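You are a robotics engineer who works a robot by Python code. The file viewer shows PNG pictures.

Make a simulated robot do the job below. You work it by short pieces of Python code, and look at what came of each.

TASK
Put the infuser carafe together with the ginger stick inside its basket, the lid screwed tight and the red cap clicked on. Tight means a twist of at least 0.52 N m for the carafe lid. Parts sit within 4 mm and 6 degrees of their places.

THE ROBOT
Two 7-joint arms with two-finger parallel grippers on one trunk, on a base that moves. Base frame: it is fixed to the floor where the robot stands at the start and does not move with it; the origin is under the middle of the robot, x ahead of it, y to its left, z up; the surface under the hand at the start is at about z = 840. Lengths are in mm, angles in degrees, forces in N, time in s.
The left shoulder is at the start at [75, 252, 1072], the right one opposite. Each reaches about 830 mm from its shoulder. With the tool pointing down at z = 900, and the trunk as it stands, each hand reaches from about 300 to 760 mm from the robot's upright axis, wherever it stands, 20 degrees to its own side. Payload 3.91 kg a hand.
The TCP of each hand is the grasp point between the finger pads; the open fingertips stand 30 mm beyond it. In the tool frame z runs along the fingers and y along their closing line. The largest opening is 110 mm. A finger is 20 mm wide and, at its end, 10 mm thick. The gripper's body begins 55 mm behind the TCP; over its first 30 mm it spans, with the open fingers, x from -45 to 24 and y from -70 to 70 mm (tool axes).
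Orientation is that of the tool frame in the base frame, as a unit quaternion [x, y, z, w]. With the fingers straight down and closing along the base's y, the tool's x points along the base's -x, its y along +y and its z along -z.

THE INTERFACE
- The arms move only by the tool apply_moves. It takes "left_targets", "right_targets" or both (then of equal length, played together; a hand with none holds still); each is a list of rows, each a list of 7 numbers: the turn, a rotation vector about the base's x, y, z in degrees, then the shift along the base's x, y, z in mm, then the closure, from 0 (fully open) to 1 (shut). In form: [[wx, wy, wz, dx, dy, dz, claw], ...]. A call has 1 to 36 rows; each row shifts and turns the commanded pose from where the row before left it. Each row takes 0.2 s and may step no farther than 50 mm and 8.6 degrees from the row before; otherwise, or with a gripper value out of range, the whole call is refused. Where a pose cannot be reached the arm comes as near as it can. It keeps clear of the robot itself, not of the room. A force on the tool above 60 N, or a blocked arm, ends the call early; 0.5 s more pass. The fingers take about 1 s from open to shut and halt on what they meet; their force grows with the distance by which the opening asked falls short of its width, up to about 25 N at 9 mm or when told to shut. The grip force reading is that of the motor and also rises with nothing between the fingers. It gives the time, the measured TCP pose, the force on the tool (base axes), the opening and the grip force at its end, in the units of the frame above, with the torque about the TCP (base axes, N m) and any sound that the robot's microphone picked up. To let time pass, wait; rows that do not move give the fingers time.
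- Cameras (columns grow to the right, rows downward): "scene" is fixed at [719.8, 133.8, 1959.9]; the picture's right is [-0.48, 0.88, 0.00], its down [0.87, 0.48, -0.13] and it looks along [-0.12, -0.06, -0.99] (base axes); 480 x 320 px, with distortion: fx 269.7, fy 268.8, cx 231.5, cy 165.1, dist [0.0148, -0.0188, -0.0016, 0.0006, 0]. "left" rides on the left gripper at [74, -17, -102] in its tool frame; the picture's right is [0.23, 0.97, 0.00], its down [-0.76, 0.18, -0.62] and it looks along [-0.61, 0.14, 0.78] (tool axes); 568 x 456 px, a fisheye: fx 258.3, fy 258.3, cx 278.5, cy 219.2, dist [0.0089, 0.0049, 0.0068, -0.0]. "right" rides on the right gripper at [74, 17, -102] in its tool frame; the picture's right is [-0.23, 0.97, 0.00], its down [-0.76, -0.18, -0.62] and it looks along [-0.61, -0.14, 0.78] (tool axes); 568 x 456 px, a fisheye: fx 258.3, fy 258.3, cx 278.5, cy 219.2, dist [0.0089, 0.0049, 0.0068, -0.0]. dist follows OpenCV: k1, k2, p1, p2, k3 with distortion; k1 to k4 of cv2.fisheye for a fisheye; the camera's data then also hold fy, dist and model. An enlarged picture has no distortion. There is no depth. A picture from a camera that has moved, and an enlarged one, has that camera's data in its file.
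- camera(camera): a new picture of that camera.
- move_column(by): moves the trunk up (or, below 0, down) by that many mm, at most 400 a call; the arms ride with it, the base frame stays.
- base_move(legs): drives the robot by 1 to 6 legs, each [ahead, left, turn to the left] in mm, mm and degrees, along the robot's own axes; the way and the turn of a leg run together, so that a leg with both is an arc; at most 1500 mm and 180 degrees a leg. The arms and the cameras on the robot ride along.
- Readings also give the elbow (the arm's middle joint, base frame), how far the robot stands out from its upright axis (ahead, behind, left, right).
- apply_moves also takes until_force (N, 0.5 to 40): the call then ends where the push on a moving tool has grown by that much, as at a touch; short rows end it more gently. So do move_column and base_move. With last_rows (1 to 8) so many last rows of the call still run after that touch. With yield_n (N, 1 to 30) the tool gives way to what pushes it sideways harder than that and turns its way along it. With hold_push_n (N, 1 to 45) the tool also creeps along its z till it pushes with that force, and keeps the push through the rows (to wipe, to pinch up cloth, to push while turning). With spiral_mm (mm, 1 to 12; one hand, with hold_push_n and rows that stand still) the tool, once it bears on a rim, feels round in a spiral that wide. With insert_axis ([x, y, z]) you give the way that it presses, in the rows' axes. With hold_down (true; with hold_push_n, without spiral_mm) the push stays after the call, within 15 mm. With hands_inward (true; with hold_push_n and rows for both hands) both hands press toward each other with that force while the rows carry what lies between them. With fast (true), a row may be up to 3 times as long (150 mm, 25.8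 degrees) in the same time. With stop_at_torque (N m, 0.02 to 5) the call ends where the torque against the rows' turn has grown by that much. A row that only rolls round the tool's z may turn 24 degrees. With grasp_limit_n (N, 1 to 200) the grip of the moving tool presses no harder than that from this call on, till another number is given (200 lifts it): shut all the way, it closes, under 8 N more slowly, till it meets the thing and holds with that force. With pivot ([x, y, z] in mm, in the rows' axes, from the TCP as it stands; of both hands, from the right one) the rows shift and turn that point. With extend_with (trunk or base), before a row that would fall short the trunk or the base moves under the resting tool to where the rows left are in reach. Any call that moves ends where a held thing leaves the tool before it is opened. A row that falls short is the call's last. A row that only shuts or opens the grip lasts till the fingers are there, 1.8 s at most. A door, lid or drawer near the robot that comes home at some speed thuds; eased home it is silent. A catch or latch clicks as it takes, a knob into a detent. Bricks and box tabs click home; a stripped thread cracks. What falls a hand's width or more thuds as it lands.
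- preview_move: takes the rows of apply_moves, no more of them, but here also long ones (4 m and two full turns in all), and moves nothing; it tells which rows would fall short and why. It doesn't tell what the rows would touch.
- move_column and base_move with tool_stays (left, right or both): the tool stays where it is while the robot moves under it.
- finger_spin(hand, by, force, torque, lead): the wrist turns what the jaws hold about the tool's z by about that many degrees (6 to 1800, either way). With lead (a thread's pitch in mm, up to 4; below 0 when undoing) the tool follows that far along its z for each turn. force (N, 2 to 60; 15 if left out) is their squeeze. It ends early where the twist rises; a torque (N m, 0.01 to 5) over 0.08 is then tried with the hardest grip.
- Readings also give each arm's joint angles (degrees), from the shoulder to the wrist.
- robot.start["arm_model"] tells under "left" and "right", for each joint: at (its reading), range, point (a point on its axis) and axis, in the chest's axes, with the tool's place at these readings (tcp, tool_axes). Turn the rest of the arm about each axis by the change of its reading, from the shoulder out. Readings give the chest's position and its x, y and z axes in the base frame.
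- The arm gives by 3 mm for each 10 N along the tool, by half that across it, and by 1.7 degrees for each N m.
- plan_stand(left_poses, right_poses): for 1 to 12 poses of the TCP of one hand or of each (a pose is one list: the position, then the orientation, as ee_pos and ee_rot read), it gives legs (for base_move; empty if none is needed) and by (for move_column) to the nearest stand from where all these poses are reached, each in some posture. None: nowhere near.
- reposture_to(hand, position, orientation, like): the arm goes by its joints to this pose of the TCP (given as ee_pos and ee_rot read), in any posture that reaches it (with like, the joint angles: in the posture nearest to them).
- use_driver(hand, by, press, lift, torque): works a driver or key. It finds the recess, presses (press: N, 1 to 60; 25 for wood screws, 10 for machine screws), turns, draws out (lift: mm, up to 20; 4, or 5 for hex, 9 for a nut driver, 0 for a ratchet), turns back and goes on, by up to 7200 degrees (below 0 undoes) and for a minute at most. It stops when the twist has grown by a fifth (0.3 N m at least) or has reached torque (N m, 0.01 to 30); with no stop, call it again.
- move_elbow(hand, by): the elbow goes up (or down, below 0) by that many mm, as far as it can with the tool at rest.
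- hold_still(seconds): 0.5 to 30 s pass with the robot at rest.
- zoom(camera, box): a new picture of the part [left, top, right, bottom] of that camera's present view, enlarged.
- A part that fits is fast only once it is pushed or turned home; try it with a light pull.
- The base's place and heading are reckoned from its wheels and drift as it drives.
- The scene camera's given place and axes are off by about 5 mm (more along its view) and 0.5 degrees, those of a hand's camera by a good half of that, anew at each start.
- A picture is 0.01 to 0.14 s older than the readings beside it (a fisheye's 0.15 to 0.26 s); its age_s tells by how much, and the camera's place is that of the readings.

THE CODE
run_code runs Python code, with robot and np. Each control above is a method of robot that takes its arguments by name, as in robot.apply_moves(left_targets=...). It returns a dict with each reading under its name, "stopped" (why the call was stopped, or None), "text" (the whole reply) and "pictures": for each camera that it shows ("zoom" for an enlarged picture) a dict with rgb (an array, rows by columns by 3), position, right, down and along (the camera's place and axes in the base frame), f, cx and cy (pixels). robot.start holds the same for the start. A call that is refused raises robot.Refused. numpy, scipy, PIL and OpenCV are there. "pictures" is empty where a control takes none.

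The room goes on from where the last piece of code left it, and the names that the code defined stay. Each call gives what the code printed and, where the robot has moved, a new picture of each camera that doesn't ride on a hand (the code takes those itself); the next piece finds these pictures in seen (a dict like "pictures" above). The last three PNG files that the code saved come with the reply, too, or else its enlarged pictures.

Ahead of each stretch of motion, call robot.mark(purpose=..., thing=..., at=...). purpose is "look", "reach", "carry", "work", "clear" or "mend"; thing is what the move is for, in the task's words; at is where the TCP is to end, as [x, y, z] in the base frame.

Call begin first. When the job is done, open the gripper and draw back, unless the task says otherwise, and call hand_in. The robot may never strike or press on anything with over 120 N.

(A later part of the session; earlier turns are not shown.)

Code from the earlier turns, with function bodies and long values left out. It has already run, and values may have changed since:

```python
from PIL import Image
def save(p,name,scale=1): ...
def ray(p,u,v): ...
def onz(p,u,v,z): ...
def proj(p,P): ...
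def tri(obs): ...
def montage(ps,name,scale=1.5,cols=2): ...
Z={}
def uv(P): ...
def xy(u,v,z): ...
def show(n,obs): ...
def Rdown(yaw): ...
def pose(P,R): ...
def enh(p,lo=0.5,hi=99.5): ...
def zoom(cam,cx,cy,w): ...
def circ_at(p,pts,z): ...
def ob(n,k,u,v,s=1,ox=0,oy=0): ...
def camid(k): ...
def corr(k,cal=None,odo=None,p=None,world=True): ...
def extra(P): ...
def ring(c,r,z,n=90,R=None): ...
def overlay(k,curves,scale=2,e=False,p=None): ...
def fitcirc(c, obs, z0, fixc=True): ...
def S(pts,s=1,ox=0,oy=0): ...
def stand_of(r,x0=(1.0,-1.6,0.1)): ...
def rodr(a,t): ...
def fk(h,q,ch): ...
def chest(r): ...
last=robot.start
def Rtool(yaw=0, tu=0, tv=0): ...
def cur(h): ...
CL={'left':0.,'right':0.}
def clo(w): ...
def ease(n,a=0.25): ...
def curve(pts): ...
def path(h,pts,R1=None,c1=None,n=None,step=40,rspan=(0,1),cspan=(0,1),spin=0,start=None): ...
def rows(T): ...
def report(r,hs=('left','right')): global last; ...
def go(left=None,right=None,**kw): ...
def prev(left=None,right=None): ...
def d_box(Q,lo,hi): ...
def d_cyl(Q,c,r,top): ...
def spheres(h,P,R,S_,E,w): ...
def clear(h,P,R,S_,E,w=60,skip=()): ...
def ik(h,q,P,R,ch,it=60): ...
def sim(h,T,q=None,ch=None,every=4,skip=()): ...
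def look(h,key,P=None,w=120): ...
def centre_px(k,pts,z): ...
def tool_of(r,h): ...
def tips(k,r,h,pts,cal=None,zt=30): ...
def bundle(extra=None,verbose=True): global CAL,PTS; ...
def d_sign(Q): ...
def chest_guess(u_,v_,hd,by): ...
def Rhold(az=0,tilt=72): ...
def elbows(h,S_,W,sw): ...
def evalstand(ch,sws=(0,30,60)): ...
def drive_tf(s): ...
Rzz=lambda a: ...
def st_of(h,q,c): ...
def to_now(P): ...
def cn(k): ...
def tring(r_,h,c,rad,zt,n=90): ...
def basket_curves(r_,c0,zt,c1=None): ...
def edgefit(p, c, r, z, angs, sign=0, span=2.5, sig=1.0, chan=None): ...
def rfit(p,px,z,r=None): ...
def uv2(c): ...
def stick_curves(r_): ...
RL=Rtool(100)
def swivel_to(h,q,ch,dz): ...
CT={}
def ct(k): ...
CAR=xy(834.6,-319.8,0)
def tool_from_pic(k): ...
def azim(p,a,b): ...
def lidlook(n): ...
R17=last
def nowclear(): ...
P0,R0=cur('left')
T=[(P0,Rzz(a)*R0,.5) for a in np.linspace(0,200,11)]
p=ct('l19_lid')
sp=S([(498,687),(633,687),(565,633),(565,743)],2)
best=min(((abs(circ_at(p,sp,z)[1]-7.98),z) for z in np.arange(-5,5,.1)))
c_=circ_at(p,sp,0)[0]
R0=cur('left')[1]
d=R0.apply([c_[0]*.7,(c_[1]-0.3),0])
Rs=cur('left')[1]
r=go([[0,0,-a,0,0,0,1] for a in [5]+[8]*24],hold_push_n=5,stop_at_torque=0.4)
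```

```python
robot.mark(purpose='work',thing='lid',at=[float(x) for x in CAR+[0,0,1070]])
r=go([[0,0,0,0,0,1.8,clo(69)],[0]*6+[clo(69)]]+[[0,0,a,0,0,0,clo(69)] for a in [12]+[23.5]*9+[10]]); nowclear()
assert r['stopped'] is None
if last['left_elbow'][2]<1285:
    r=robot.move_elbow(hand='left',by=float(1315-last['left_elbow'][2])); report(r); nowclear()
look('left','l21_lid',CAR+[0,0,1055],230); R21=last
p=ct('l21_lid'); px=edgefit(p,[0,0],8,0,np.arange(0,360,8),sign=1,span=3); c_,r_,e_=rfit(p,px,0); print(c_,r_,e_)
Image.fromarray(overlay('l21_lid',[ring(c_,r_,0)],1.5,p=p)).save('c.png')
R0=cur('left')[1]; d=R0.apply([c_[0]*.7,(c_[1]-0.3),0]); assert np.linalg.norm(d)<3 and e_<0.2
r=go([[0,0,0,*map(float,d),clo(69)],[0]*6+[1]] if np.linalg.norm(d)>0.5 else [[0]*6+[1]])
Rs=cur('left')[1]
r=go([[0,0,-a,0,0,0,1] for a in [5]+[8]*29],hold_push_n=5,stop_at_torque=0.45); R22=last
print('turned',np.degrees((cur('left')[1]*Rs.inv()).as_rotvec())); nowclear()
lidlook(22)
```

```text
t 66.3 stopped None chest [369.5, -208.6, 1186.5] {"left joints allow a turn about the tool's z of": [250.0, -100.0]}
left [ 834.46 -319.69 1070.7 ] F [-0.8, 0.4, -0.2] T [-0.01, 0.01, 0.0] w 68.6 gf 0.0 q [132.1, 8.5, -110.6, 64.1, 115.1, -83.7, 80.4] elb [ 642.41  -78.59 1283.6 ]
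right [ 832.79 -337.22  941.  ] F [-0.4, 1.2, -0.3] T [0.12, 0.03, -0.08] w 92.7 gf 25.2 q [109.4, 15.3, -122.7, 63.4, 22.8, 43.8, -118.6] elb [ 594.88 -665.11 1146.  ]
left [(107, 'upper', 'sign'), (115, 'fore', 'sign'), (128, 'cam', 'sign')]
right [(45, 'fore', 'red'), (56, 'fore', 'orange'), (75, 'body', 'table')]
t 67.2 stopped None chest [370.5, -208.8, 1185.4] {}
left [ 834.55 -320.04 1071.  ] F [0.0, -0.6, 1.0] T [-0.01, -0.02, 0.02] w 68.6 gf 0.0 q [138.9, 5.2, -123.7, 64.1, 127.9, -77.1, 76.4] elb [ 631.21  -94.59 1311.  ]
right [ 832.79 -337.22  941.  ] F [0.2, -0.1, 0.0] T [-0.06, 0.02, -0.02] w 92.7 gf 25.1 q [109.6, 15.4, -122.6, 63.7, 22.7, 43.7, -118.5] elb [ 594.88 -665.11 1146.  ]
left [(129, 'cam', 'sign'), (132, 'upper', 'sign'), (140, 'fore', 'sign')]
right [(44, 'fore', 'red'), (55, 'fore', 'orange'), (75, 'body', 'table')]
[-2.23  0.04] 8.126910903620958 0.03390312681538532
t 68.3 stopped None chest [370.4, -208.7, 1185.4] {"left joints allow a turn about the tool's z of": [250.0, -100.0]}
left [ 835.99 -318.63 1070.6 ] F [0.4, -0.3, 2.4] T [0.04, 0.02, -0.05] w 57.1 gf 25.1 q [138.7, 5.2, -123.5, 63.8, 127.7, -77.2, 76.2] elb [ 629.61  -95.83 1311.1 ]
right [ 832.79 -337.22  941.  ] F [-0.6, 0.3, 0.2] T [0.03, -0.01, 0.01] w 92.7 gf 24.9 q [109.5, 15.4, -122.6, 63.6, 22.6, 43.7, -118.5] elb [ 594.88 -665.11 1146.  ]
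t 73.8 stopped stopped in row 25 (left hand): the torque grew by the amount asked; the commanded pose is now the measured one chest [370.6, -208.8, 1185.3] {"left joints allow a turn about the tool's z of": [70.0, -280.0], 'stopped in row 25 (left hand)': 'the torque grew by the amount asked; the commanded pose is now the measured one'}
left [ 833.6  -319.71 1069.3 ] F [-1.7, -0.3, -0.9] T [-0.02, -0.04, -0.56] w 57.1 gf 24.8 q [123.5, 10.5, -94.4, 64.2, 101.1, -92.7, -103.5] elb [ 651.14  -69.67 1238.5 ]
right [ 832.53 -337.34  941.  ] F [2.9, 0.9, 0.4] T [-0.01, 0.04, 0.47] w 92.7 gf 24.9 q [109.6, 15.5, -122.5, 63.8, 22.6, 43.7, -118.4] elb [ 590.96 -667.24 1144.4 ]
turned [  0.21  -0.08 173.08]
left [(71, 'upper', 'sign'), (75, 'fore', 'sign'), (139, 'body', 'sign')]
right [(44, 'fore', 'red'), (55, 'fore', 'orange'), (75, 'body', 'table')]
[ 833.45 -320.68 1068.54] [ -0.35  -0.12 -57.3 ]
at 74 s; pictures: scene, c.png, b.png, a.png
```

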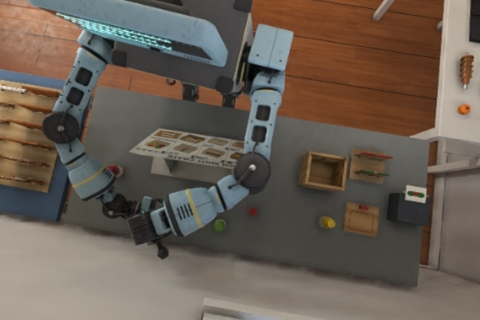

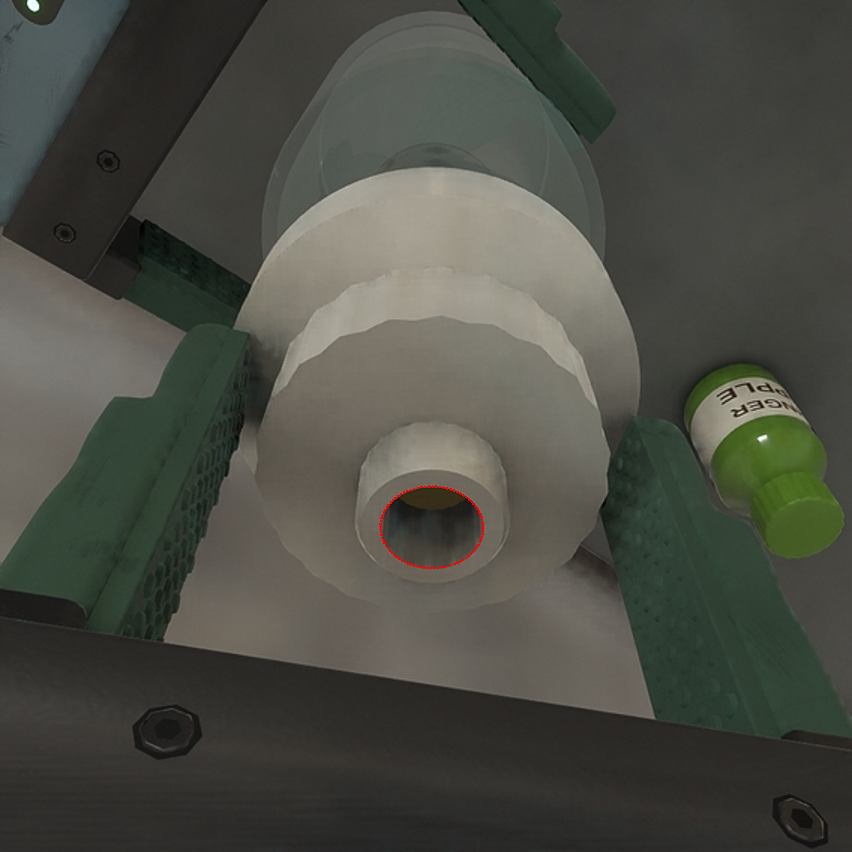

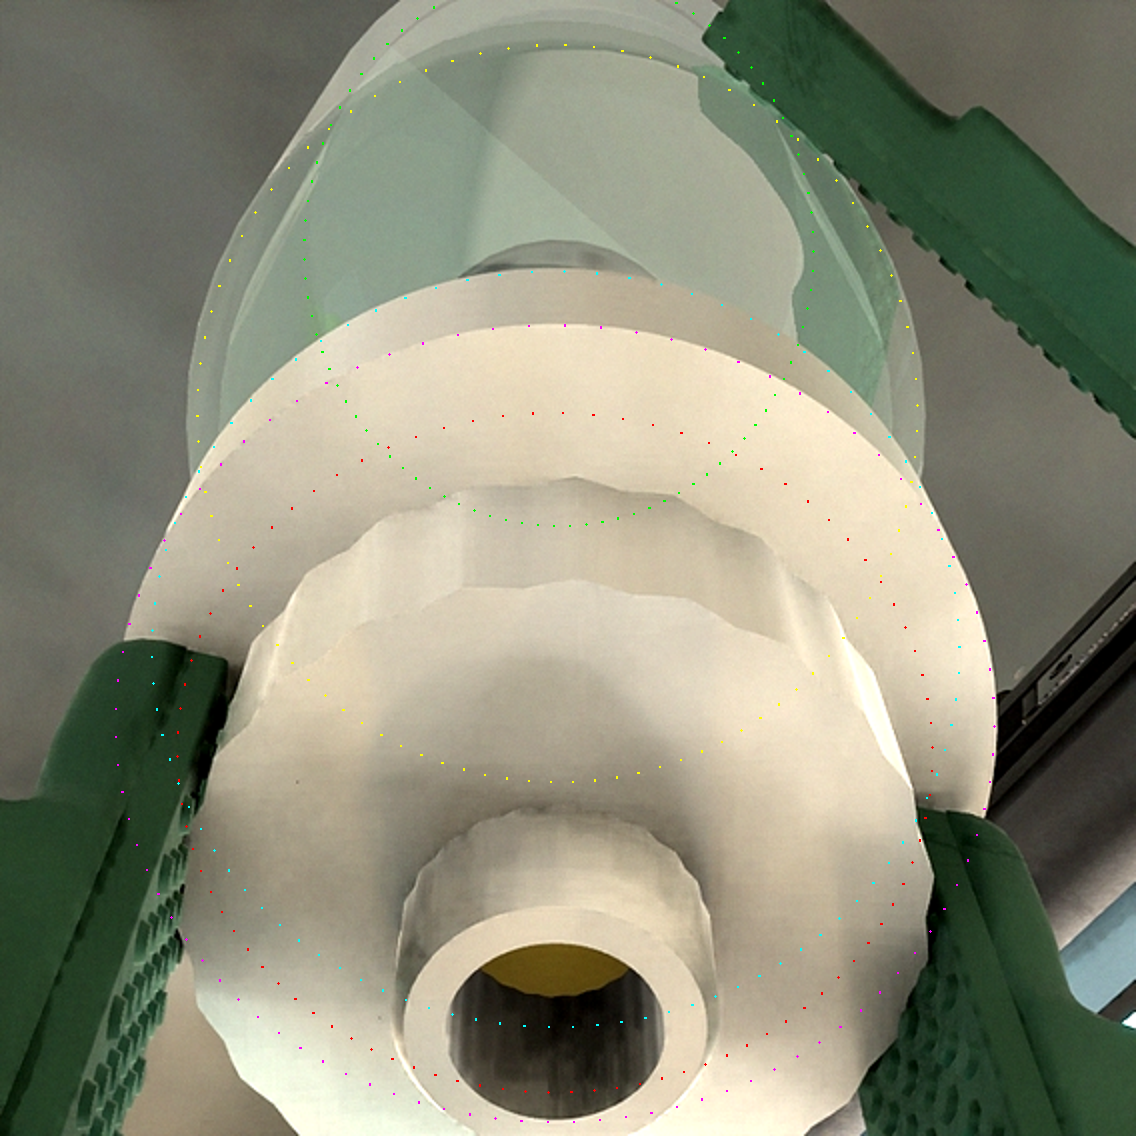

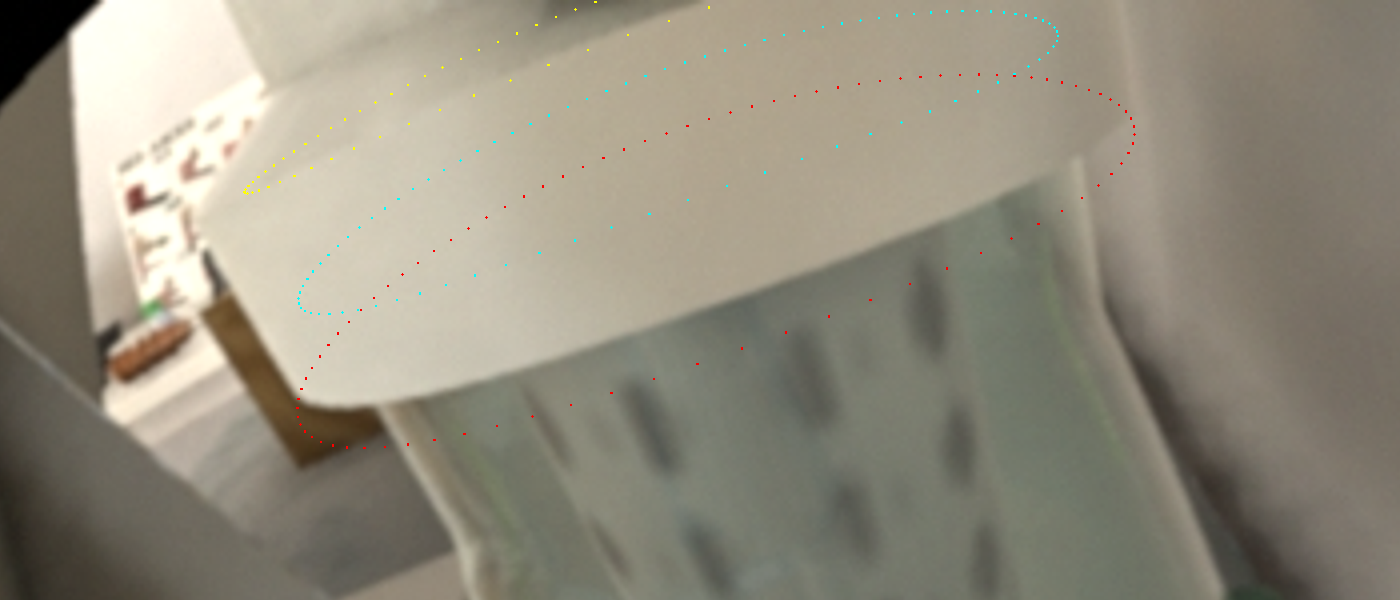

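```python
Rs=cur('left')[1]
r=go([[0,0,-a,0,0,0,1] for a in [2,2,1.5,1.5,1]],stop_at_torque=1.55); R23=last
print('turned',np.degrees((cur('left')[1]*Rs.inv()).as_rotvec()))
```

```text
t 75.7 stopped None chest [370.2, -208.6, 1185.4] {"left joints allow a turn about the tool's z of": [60.0, -290.0]}
left [ 834.5  -318.64 1068.7 ] F [0.2, 1.6, 0.5] T [-0.02, 0.01, 0.77] w 57.1 gf 25.5 q [123.1, 10.3, -93.8, 63.7, 100.5, -93.2, -109.0] elb [ 653.09  -70.46 1240.  ]
right [ 834.31 -336.48  940.4 ] F [-1.2, 0.8, -0.2] T [0.18, 0.13, -0.7] w 92.7 gf 25.0 q [109.4, 16.4, -121.7, 65.8, 23.5, 40.7, -119.2] elb [ 592.3  -672.79 1143.2 ]
turned [ 0.09  0.03 -5.29]
at 76 s; pictures: scene
```

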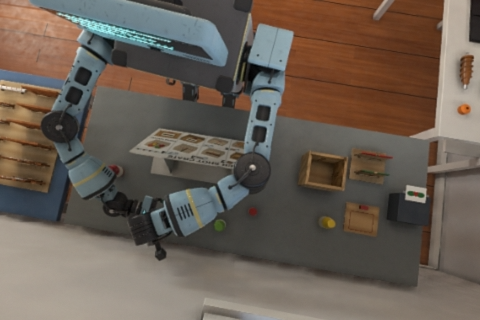

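```python
CAP=to_now(PTS['cap'])*[1,1,0]; P0,R0=cur('left'); print(np.degrees((R0*Rtool(0).inv()).as_rotvec()))
CL['left']=clo(69)
for tu,tv in ((0,0),(-10,0),(-15,0),(-20,0)):
    RC=Rtool(-90,tu,tv); zc=RC.apply([0,0,1]); PC=CAP+[0,0,851]-zc*24
    T=path('left',[P0+[0,0,80],xy(820,-100,1130),PC-zc*130,PC],RC,clo(52),n=22)
    for dz in (-30,0,50):
        q=swivel_to('left',last['left_joint angles'],chest(last),dz); worst=[]
        for P,R,c_ in T:
            q,e=ik('left',q,P,R.as_matrix(),chest(last)); p,r_,pts,ax=fk('left',q,chest(last)); cl=[x for x in clear('left',p,r_,pts[1],pts[3],60) if x[2] not in('carafe','table')]; worst.append(cl[0])
        print(tu,tv,dz,q.round(),uv(pts[3]).round(),min(worst),cl[:2])
CL['left']=1
```

```text
[  -0.53    0.08 -167.92]
0 0 -30 [ 97.  59. -89. 101.  80. -80. -42.] [ 537.  182. 1126.] (34, 'fore', 'sign') [(36, 'fore', 'sign'), (54, 'body', 'green')]
0 0 0 [ 110.   58. -107.  101.   85.  -72.  -41.] [ 547.  178. 1162.] (35, 'fore', 'sign') [(35, 'fore', 'sign'), (54, 'body', 'green')]
0 0 50 [ 132.   50. -138.  101.   98.  -56.  -41.] [ 569.  150. 1234.] (34, 'fore', 'sign') [(34, 'fore', 'sign'), (54, 'body', 'green')]
-10 0 -30 [ 94.  63. -85.  99.  87. -73. -49.] [ 519.  196. 1123.] (44, 'upper', 'sign') [(59, 'fore', 'sign'), (69, 'body', 'green')]
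-10 0 0 [ 108.   63. -104.   99.   93.  -66.  -49.] [ 528.  194. 1156.] (58, 'fore', 'sign') [(58, 'fore', 'sign'), (69, 'body', 'green')]
-10 0 50 [ 130.   56. -135.   99.  105.  -52.  -52.] [ 548.  174. 1218.] (56, 'fore', 'sign') [(56, 'fore', 'sign'), (69, 'body', 'green')]
-15 0 -30 [ 92.  65. -84.  98.  92. -70. -54.] [ 510.  201. 1122.] (44, 'upper', 'sign') [(64, 'fore', 'crate'), (71, 'fore', 'sign')]
-15 0 0 [ 106.   64. -102.   98.   97.  -63.  -54.] [ 519.  200. 1152.] (70, 'upper', 'sign') [(71, 'fore', 'sign'), (76, 'body', 'green')]
-15 0 50 [ 128.   59. -133.   98.  109.  -51.  -58.] [ 539.  184. 1210.] (68, 'fore', 'sign') [(68, 'fore', 'sign'), (76, 'body', 'green')]
-20 0 -30 [ 90.  66. -82.  97.  97. -67. -58.] [ 503.  206. 1119.] (44, 'upper', 'sign') [(57, 'fore', 'crate'), (84, 'body', 'green')]
-20 0 0 [ 104.   66. -101.   97.  102.  -61.  -60.] [ 511.  205. 1148.] (68, 'fore', 'crate') [(68, 'fore', 'crate'), (83, 'fore', 'sign')]
-20 0 50 [ 126.   61. -131.   97.  115.  -50.  -64.] [ 530.  191. 1202.] (79, 'body', 'sign') [(81, 'fore', 'sign'), (84, 'body', 'green')]
at 76 s; pictures: none, as the robot has not moved
```

```python
RC=Rtool(-90,-10,0); zc=RC.apply([0,0,1]); PC=CAP+[0,0,852.5]-zc*24
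robot.mark(purpose='clear',thing='lid',at=[float(x) for x in P0+[0,0,60]])
r=go([[0]*6+[clo(70)]])
assert r['left_grip_width']>65
P0=cur('left')[0]
TL=path('left',[P0+[0,0,85],xy(820,-100,1140),PC-zc*160,PC-zc*45],RC,clo(54),n=18,cspan=(0.4,0.6),rspan=(0.05,0.9))
print(np.linalg.norm(np.array(rows(TL))[:,:3],axis=1).max(),np.linalg.norm(np.array(rows(TL))[:,3:6],axis=1).max(),[uv(t[0]).round() for t in TL[:7]])
robot.mark(purpose='reach',thing='red cap',at=[float(x) for x in PC])
r=go(TL); nowclear(); R24=last
look('left','l24_cap',CAP+[0,0,857],110); look('right','r24')
p=cn('l24_cap'); cs=[ring(CAP,16,857),ring(CAP,16,838)]
Image.fromarray(overlay('l24_cap',cs,2,p=p)).save('a.png'); save(Z['r24'],'b.png',2)
P,M=tool_from_pic('l24_cap'); print(uv(P))
```

```text
t 76.2 stopped None chest [370.6, -208.7, 1185.4] {'left_mean force': [-0.33, 0.17, -0.12], 'right_mean force': [-0.93, -0.04, 0.49], "left joints allow a turn about the tool's z of": [60.0, -290.0]}
left [ 834.6  -320.48 1070.  ] F [-0.5, -0.1, -0.5] T [0.01, 0.0, -0.02] w 70.4 gf 0.0 q [123.1, 10.2, -93.7, 63.6, 100.5, -93.3, -110.4] elb [ 653.09  -70.46 1240.  ]
right [ 833.54 -337.48  940.1 ] F [-0.7, -0.7, -0.3] T [-0.04, -0.09, 0.08] w 92.7 gf 25.1 q [109.4, 15.9, -122.1, 64.6, 22.9, 42.5, -118.9] elb [ 592.22 -669.38 1145.6 ]
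6.6172331111101075 36.69071424258479 [array([ 835., -320., 1070.]), array([ 835., -320., 1077.]), array([ 834., -318., 1092.]), array([ 834., -310., 1114.]), array([ 832., -288., 1135.]), array([ 830., -253., 1146.]), array([ 828., -216., 1148.])]
t 80.2 stopped None chest [369.2, -209.5, 1186.0] {"left joints allow a turn about the tool's z of": [120.0, -220.0]}
left [759.82  -8.69 919.4 ] F [-0.3, 0.5, 0.0] T [0.03, -0.01, -0.02] w 53.1 gf 0.1 q [112.9, 65.1, -103.4, 101.4, 95.3, -70.9, -49.9] elb [ 517.56  200.26 1174.6 ]
right [ 833.48 -337.35  940.1 ] F [0.7, -0.1, -0.5] T [0.05, -0.02, 0.05] w 92.7 gf 24.4 q [109.0, 15.7, -122.2, 64.2, 23.0, 42.6, -119.0] elb [ 591.83 -668.39 1146.2 ]
left [(49, 'fing', 'table'), (64, 'fore', 'sign'), (80, 'body', 'strut')]
right [(42, 'fore', 'red'), (54, 'fore', 'orange'), (73, 'body', 'table')]
[760.15  -9.69 919.37]
at 80 s; pictures: scene, a.png, b.png
```

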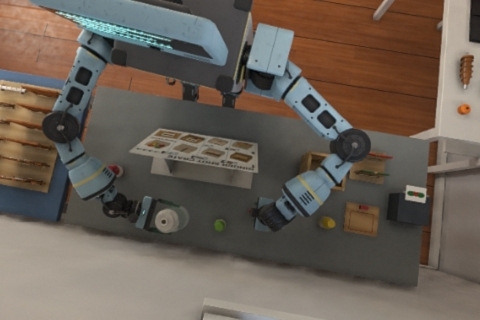

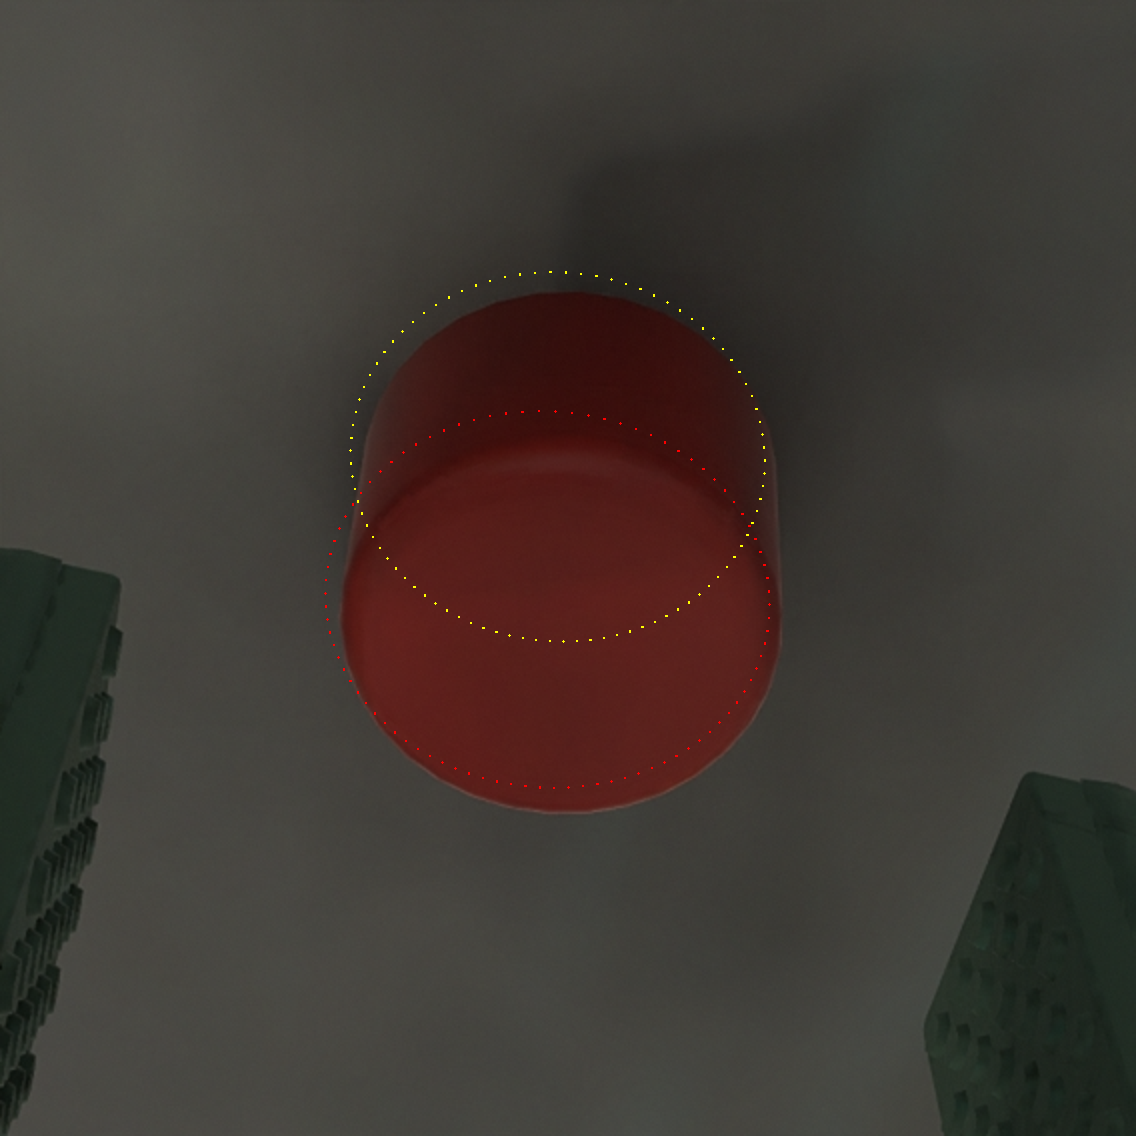

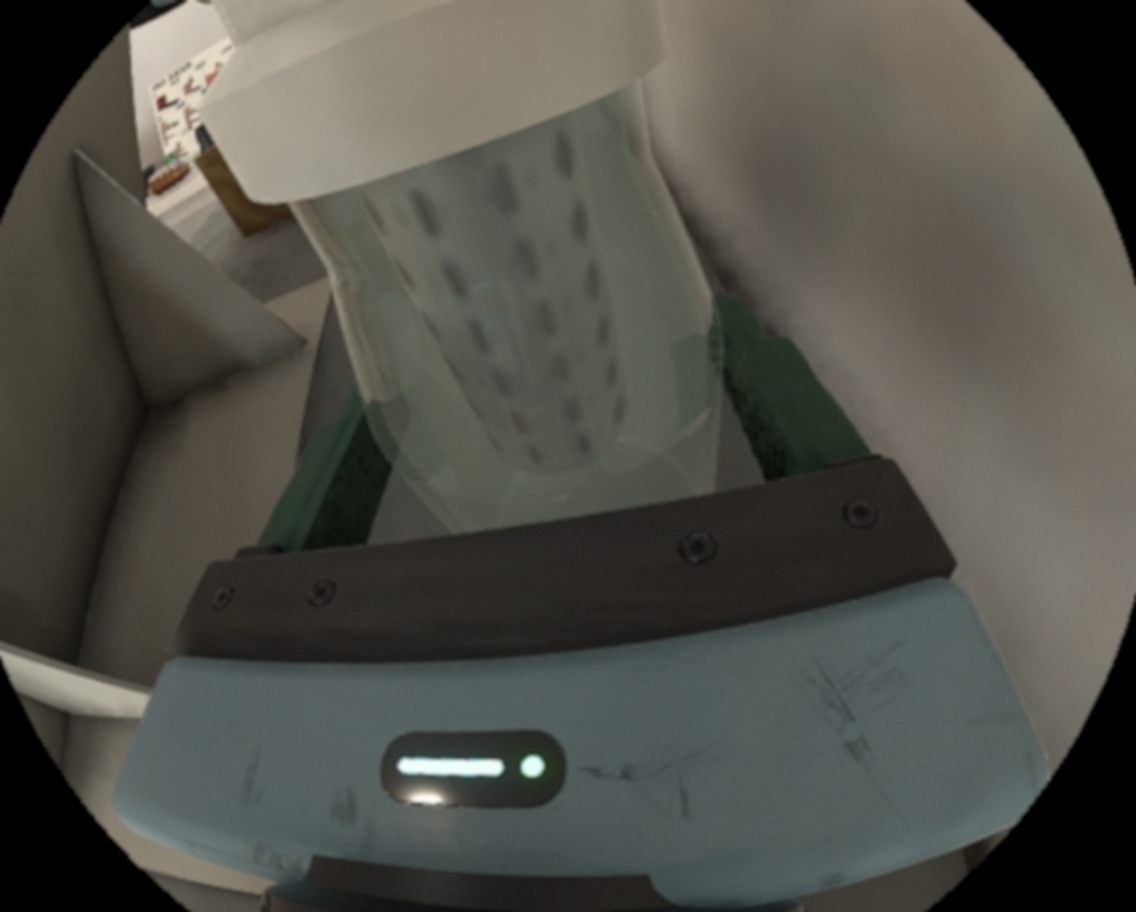

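```python
c_,r_=circ_at(cn('l24_cap'),S([(342,620),(782,620),(565,814),(400,747),(725,752)],2),857.3); print(uv2(c_),r_)
CAP=np.r_[c_,0]; PC=CAP+[0,0,853]-zc*24+ (cur('left')[0]-P)*[1,1,0]*.7; print(uv(PC))
r=go(path('left',[PC],RC,n=5)); nowclear()
assert r['stopped'] is None and np.linalg.norm(r['left_force'])<3
r=go([[0]*6+[1]]); R25=last
look('left','l25_cap',CAP+[0,0,853],130); save(Z['l25_cap'],'a.png',2)
print(np.degrees((cur('left')[1]*RC.inv()).as_rotvec()))
```

```text
[762.18 -24.73] 15.948771944407387
[761.94 -19.86 876.64]
t 81.5 stopped None chest [369.2, -209.5, 1186.0] {"left joints allow a turn about the tool's z of": [120.0, -220.0]}
left [762.32 -19.73 877.  ] F [1.0, 1.8, 0.6] T [-0.03, -0.01, 0.03] w 53.1 gf 0.1 q [107.8, 62.5, -104.0, 99.1, 93.0, -65.6, -49.6] elb [ 527.4   189.62 1158.9 ]
right [ 833.48 -337.35  940.1 ] F [-0.2, 0.0, 0.1] T [-0.06, -0.01, 0.0] w 92.7 gf 25.0 q [109.0, 15.7, -122.2, 64.2, 23.0, 42.6, -119.0] elb [ 591.83 -668.39 1146.2 ]
left [(7, 'fing', 'table'), (58, 'fore', 'sign'), (68, 'body', 'green')]
right [(42, 'fore', 'red'), (54, 'fore', 'orange'), (73, 'body', 'table')]
t 82.3 stopped None chest [369.2, -209.5, 1186.0] {'left_mean force': [-0.14, -0.12, -0.24], 'right_mean force': [0.09, -0.03, 0.01], "left joints allow a turn about the tool's z of": [120.0, -220.0]}
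left [762.35 -19.64 877.2 ] F [0.3, -0.4, -0.2] T [-0.01, 0.0, 0.01] w 31.0 gf 25.4 q [107.7, 62.5, -104.0, 99.1, 93.0, -65.6, -49.6] elb [ 527.4   189.62 1158.9 ]
right [ 833.48 -337.35  940.1 ] F [0.9, 0.2, -0.4] T [0.08, -0.04, -0.03] w 92.7 gf 25.1 q [109.0, 15.7, -122.2, 64.2, 23.0, 42.6, -119.0] elb [ 591.83 -668.39 1146.2 ]
[-0.24 -0.24 -0.03]
at 82 s; pictures: scene, a.png
```

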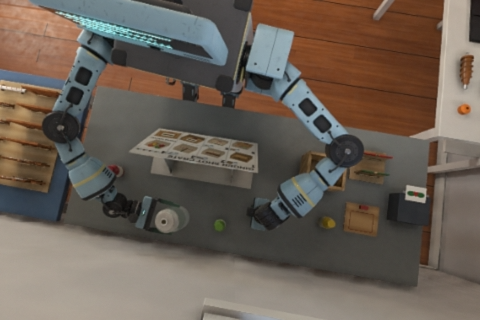

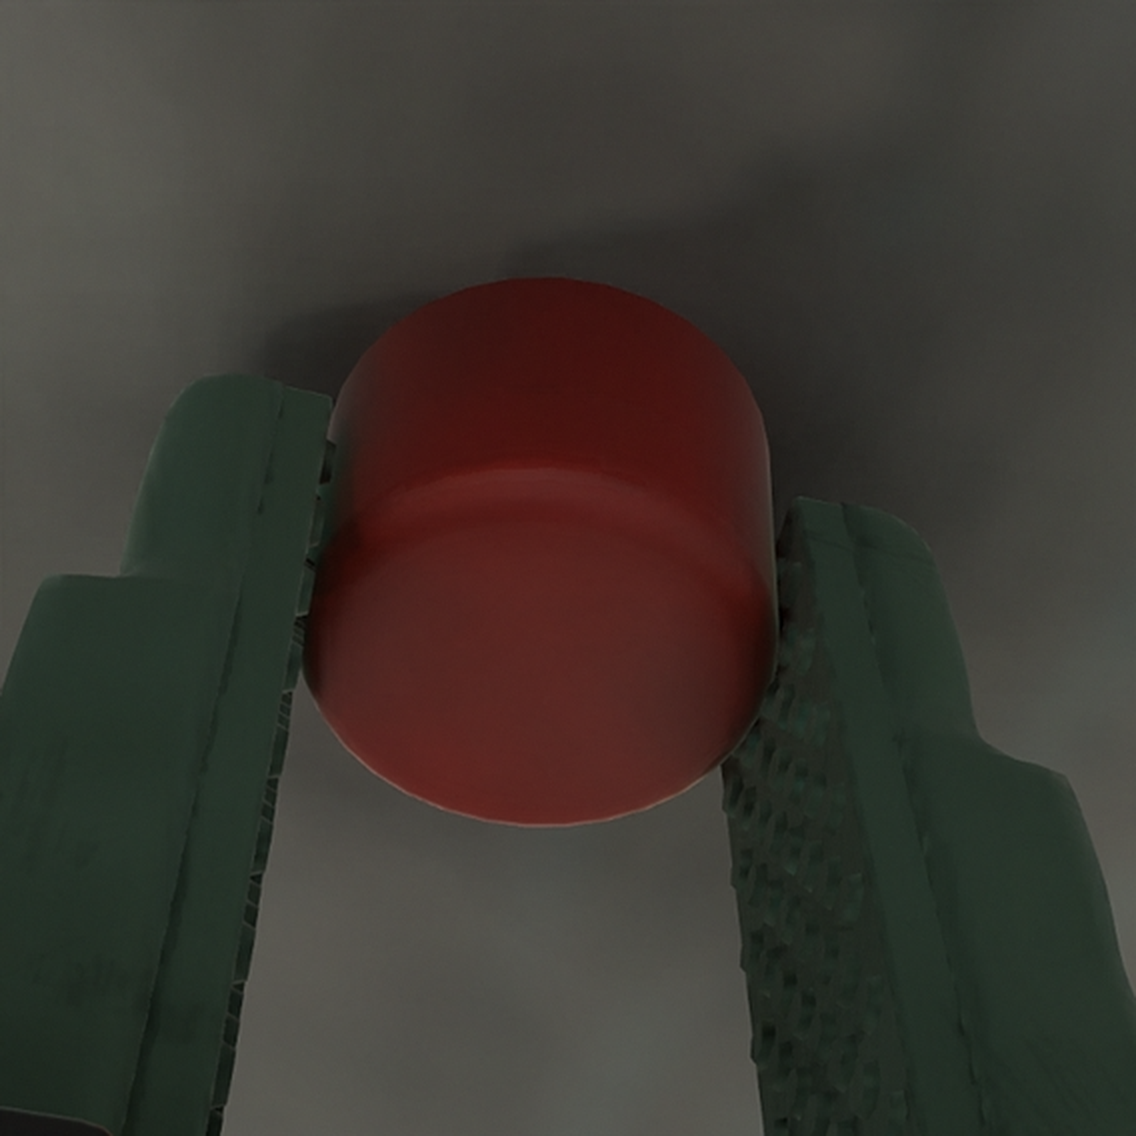

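```python
def cw(k,R):
    p=dict(Z[k]); p.update({n:R.apply(v) for n,v in CT[k[0]].items()}); return p
p=cw('l25_cap',RC)
top=S([(304,660),(779,635),(545,827),(370,772),(722,762),(440,810),(650,808)],2); bot=S([(545,277),(400,320),(690,322),(345,385),(755,400),(470,286),(620,287)],2)
for zt in (-22,-21,-20,-19,-18):
    c_,r_=circ_at(p,top,zt); c2_,r2_=circ_at(p,bot,zt-18.5); print(zt,uv2(c_),r_,uv2(c2_),r2_)
c_,r_=circ_at(p,top,-20); CAPOFF=np.r_[c_,0]
SP=xy(834.5,-319.8,0); PS=SP-CAPOFF
P0=cur('left')[0]
TL=path('left',[P0-zc*230,xy(815,-130,1175),PS+[0,0,1165],PS+[0,0,1128]],RC,n=17)
print(np.linalg.norm(np.array(rows(TL))[:,3:6],axis=1).max())
q=sim('left',TL,every=2); sim('left',[(PS+[0,0,1092],RC,1)],q); prev(TL)
```

```text
-22 [ 0.99 -7.04] 16.4295092640243 [ 0.45 -4.65] 16.189600938582654
-21 [ 0.83 -6.15] 16.277511395278225 [ 0.32 -3.91] 16.061711288804844
-20 [ 0.68 -5.26] 16.125513526532135 [ 0.19 -3.17] 15.93382163902704
-19 [ 0.52 -4.37] 15.973515657786054 [ 0.06 -2.43] 15.805931989249219
-18 [ 0.36 -3.48] 15.821517789039962 [-0.07 -1.69] 15.678042339471423
42.37692205405709
0 [762. -20. 877.] q [ 108.   62. -104.   99.   93.  -66.  -50.] e0.000 elb [ 528.  192. 1158.] [(8, 'fing', 'table'), (58, 'fore', 'sign')]
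2 [762. -15. 904.] q [ 111.   64. -103.  100.   95.  -69.  -50.] e0.000 elb [ 522.  197. 1167.] [(35, 'fing', 'table'), (61, 'fore', 'sign')]
4 [764.  -7. 970.] q [ 117.   66. -100.  101.   99.  -78.  -50.] e0.000 elb [ 513.  204. 1187.] [(67, 'body', 'sign'), (80, 'fore', 'sign')]
6 [ 769.   -8. 1054.] q [125.  65. -96.  99. 104. -88. -50.] e0.000 elb [ 516.  200. 1213.] [(70, 'body', 'sign'), (120, 'fore', 'sign')]
8 [ 783.  -40. 1129.] q [131.  57. -93.  93. 108. -96. -47.] e0.000 elb [ 542.  173. 1244.] [(118, 'body', 'sign'), (139, 'fing', 'sign')]
10 [ 806. -115. 1161.] q [133.  45. -92.  85. 110. -96. -41.] e0.000 elb [ 584.  117. 1267.] [(152, 'body', 'sign'), (154, 'fore', 'sign')]
12 [ 822. -197. 1171.] q [133.  32. -91.  77. 111. -95. -37.] e0.000 elb [ 615.   53. 1281.] [(130, 'upper', 'sign'), (132, 'fing', 'carafe')]
14 [ 830. -277. 1162.] q [131.  20. -92.  69. 111. -93. -34.] e0.000 elb [ 635.  -14. 1283.] [(102, 'fing', 'carafe'), (111, 'upper', 'sign')]
16 [ 834. -313. 1136.] q [129.  15. -93.  65. 109. -90. -33.] e0.000 elb [ 642.  -44. 1272.] [(75, 'fing', 'carafe'), (99, 'upper', 'sign')]
17 [ 834. -315. 1128.] q [128.  15. -93.  66. 109. -89. -33.] e0.000 elb [ 643.  -43. 1268.] [(67, 'fing', 'carafe'), (96, 'upper', 'sign')]
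0 [ 834. -315. 1092.] q [125.  16. -94.  69. 107. -86. -32.] e0.000 elb [ 647.  -37. 1251.] [(31, 'fing', 'carafe'), (82, 'upper', 'sign')]
every row is in reach
at 82 s; pictures: scene
```

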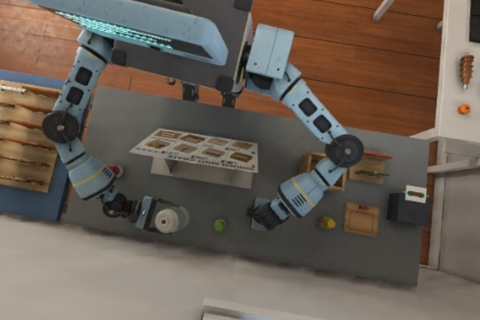

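```python
CAPOFF=xy(0.45,-4.4,0); PS=SP-CAPOFF
TL=path('left',[P0-zc*230,xy(815,-130,1175),PS+[0,0,1168],PS+[0,0,1132]],RC,n=17)
robot.mark(purpose='carry',thing='red cap',at=[float(x) for x in PS+[0,0,1097]])
r=go(TL); nowclear(); R26=last
def caplook(n):
    k=f'l{n}_cap'; look('left',k,SP+[0,0,1070],140); P,M=tool_from_pic(k); print(uv(P),np.degrees((cur('left')[1]*RC.inv()).as_rotvec())); zz=(P[2]+cur('left')[0][2])/2
    cs=[ring(CAPOFF,16,-19.2),ring(CAPOFF,16.1,-40),ring(CAPOFF,8,1069-zz),ring(CAPOFF,11.5,1069-zz),ring(CAPOFF,29.4,1056.5-zz),ring(CAPOFF,39.4,1031.3-zz)]
    Image.fromarray(overlay(k,cs,2.2,True,p=cw(k,RC))).save('a.png'); return zz
zz=caplook(26)
```

```text
t 86.2 stopped None chest [370.5, -209.0, 1186.4] {"left joints allow a turn about the tool's z of": [140.0, -220.0]}
left [ 835.52 -316.03 1133.1 ] F [-0.1, 0.2, -1.2] T [-0.01, 0.01, 0.02] w 30.5 gf 25.2 q [129.3, 14.7, -93.5, 65.4, 109.8, -89.2, -32.9] elb [ 644.66  -46.96 1271.  ]
right [ 833.57 -337.38  940.1 ] F [0.9, 0.1, 0.2] T [0.16, -0.08, -0.03] w 92.7 gf 25.2 q [109.3, 15.8, -122.1, 64.5, 23.0, 42.5, -118.9] elb [ 592.74 -670.93 1142.9 ]
left [(100, 'upper', 'sign'), (107, 'fore', 'sign'), (157, 'body', 'sign')]
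right [(43, 'fore', 'red'), (55, 'fore', 'orange'), (75, 'body', 'table')]
[ 832.99 -316.37 1132.73] [ 0.14 -0.08  0.13]
at 86 s; pictures: scene, a.png
```

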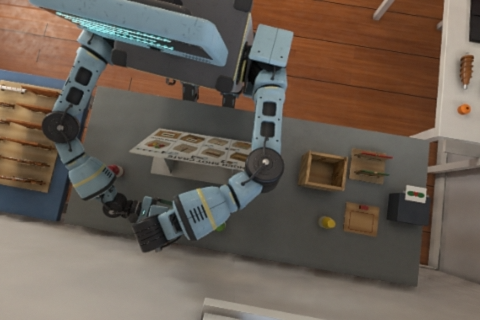

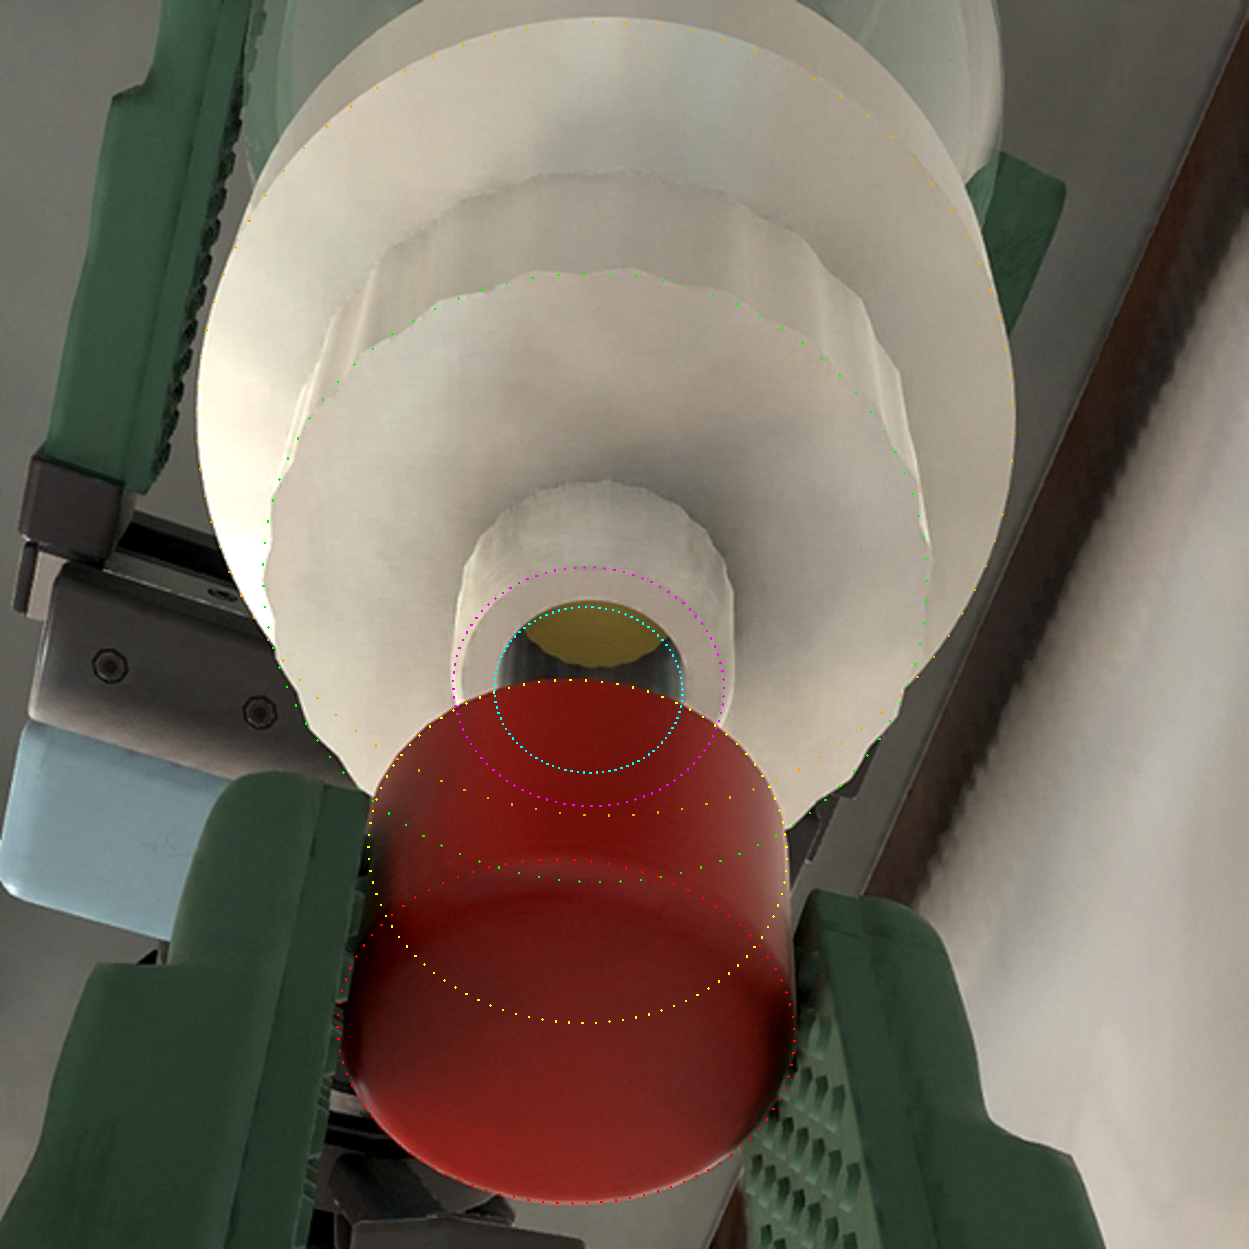

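```python
r=go(path('left',[cur('left')[0]+xy(0.3,0.4,-21)],None,n=3)); R27=last
zz=caplook(27)
p=cw('l27_cap',RC)
for z in (1030.3,1031.3,1032.3):
    px=edgefit(p,CAPOFF,39.4,z-zz,np.r_[np.arange(-20,200,4)],span=2.2); c_,r_,e_=rfit(p,px,z-zz); print(z,uv2(c_-CAPOFF[:2]),r_,e_)
```

```text
t 87.2 stopped None chest [370.6, -209.1, 1186.4] {"left joints allow a turn about the tool's z of": [140.0, -220.0]}
left [ 833.62 -316.32 1111.9 ] F [0.5, -0.4, -1.0] T [0.0, 0.0, -0.01] w 30.5 gf 24.5 q [127.3, 15.5, -93.8, 67.5, 108.4, -87.3, -32.0] elb [ 646.23  -43.06 1260.4 ]
right [ 833.57 -337.38  940.1 ] F [0.7, 0.5, -0.3] T [0.11, -0.05, 0.01] w 92.7 gf 24.7 q [109.3, 15.8, -122.1, 64.5, 23.0, 42.5, -118.9] elb [ 592.74 -670.93 1142.9 ]
[ 833.31 -317.02 1112.03] [ 0.3  -0.05  0.13]
1030.3 [ 1.1  -0.14] 39.59624675773983 0.0362508010364877
1031.3 [0.98 0.45] 39.3660068486848 0.04439953214725634
1032.3 [0.89 0.95] 39.12803342188261 0.03898821738683722
at 87 s; pictures: scene, a.png
```

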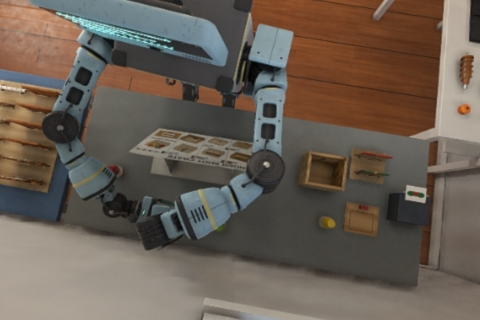

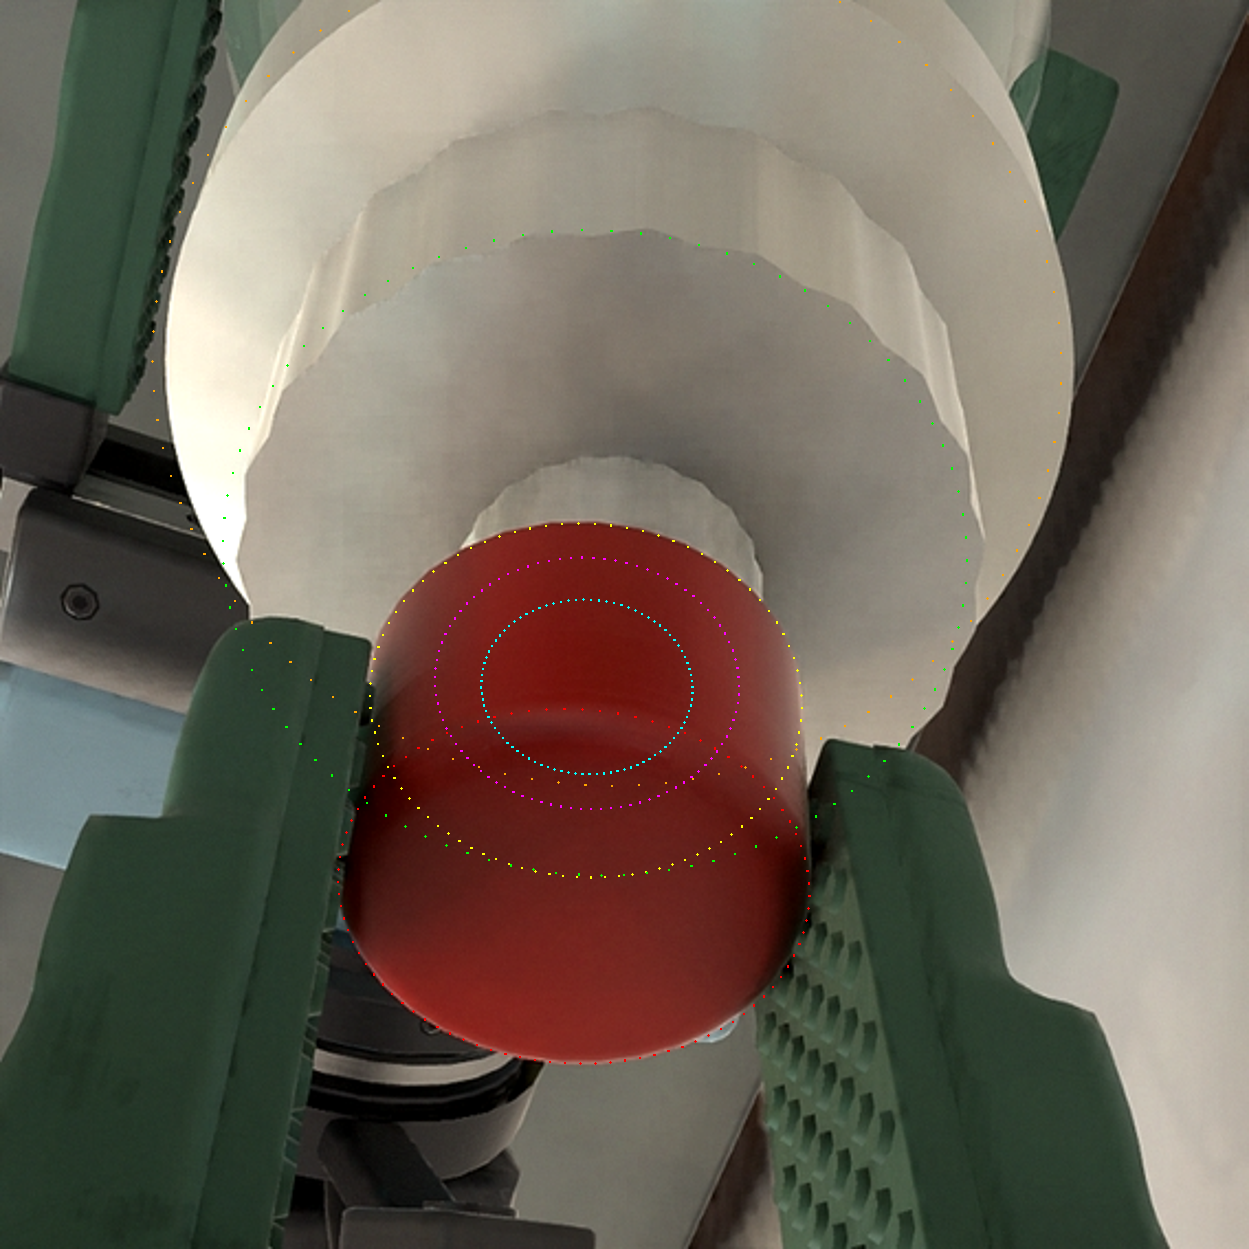

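```python
robot.mark(purpose='work',thing='red cap',at=[float(x) for x in PS+[0,0,1097]])
d=xy(0.9,0.4,-2.5)
r=go([[0,0,0,*map(float,d),1]]+[[0,0,0,0,0,dz,1] for dz in (-3,-3,-2.5,-2.5,-2,-2,-2,-2,-2,-1.5)],until_force=24); R28=last
print(r['text']); zz=caplook(28)
```

```text
t 89.7 stopped None chest [369.7, -210.1, 1186.4] {"left joints allow a turn about the tool's z of": [140.0, -220.0], 'heard': 'snap'}
left [ 835.55 -315.94 1096.8 ] F [-0.3, -1.7, 17.4] T [-0.11, 0.02, 0.06] w 30.7 gf 25.0 q [126.3, 16.0, -95.0, 68.5, 108.1, -84.9, -32.2] elb [ 646.   -39.8 1255.6]
right [ 833.48 -337.35  940.1 ] F [2.6, 1.6, -0.4] T [0.0, -0.2, -0.05] w 92.7 gf 24.6 q [109.3, 15.7, -122.2, 64.2, 23.0, 42.6, -118.8] elb [ 594.5 -667.1 1145.4]
time_s: 89.7
left_ee_pos: [893.0, -22.8, 1096.8]
left_ee_rot: [0.576, 0.812, -0.05, 0.075]
left_force: [-0.3, -1.7, 17.4]
left_torque: [-0.11, 0.02, 0.06]
left_grip_width: 30.7
left_finger_force: 25.0
left_joint angles: [126.3, 16.0, -95.0, 68.5, 108.1, -84.9, -32.2]
left_elbow: [623.0, 175.4, 1255.6]
right_ee_pos: [898.1, -43.7, 940.1]
right_ee_rot: [0.494, 0.628, 0.375, -0.471]
right_force: [2.6, 1.6, -0.4]
right_torque: [0.0, -0.2, -0.05]
right_grip_width: 92.7
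right_finger_force: 24.6
right_joint angles: [109.3, 15.7, -122.2, 64.2, 23.0, 42.6, -118.8]
right_elbow: [781.2, -433.8, 1145.4]
left joints allow a turn about the tool's z of: [140.0, -220.0]
trunk travel left (down, up): [-437.0, 77.0]
robot x, y, heading: [339.5, -214.3, 13.8]
stands out: [647.0, 280.0, 386.0, 399.0]
chest position: [369.7, -210.1, 1186.4]
chest axes: [[0.8984, 0.2186, -0.3808], [-0.2363, 0.9717, 0.0002], [0.3701, 0.0898, 0.9246]]
heard: snap
[ 834.85 -316.08 1094.51] [-0.23 -0.39  0.08]
at 90 s; pictures: scene, a.png
```

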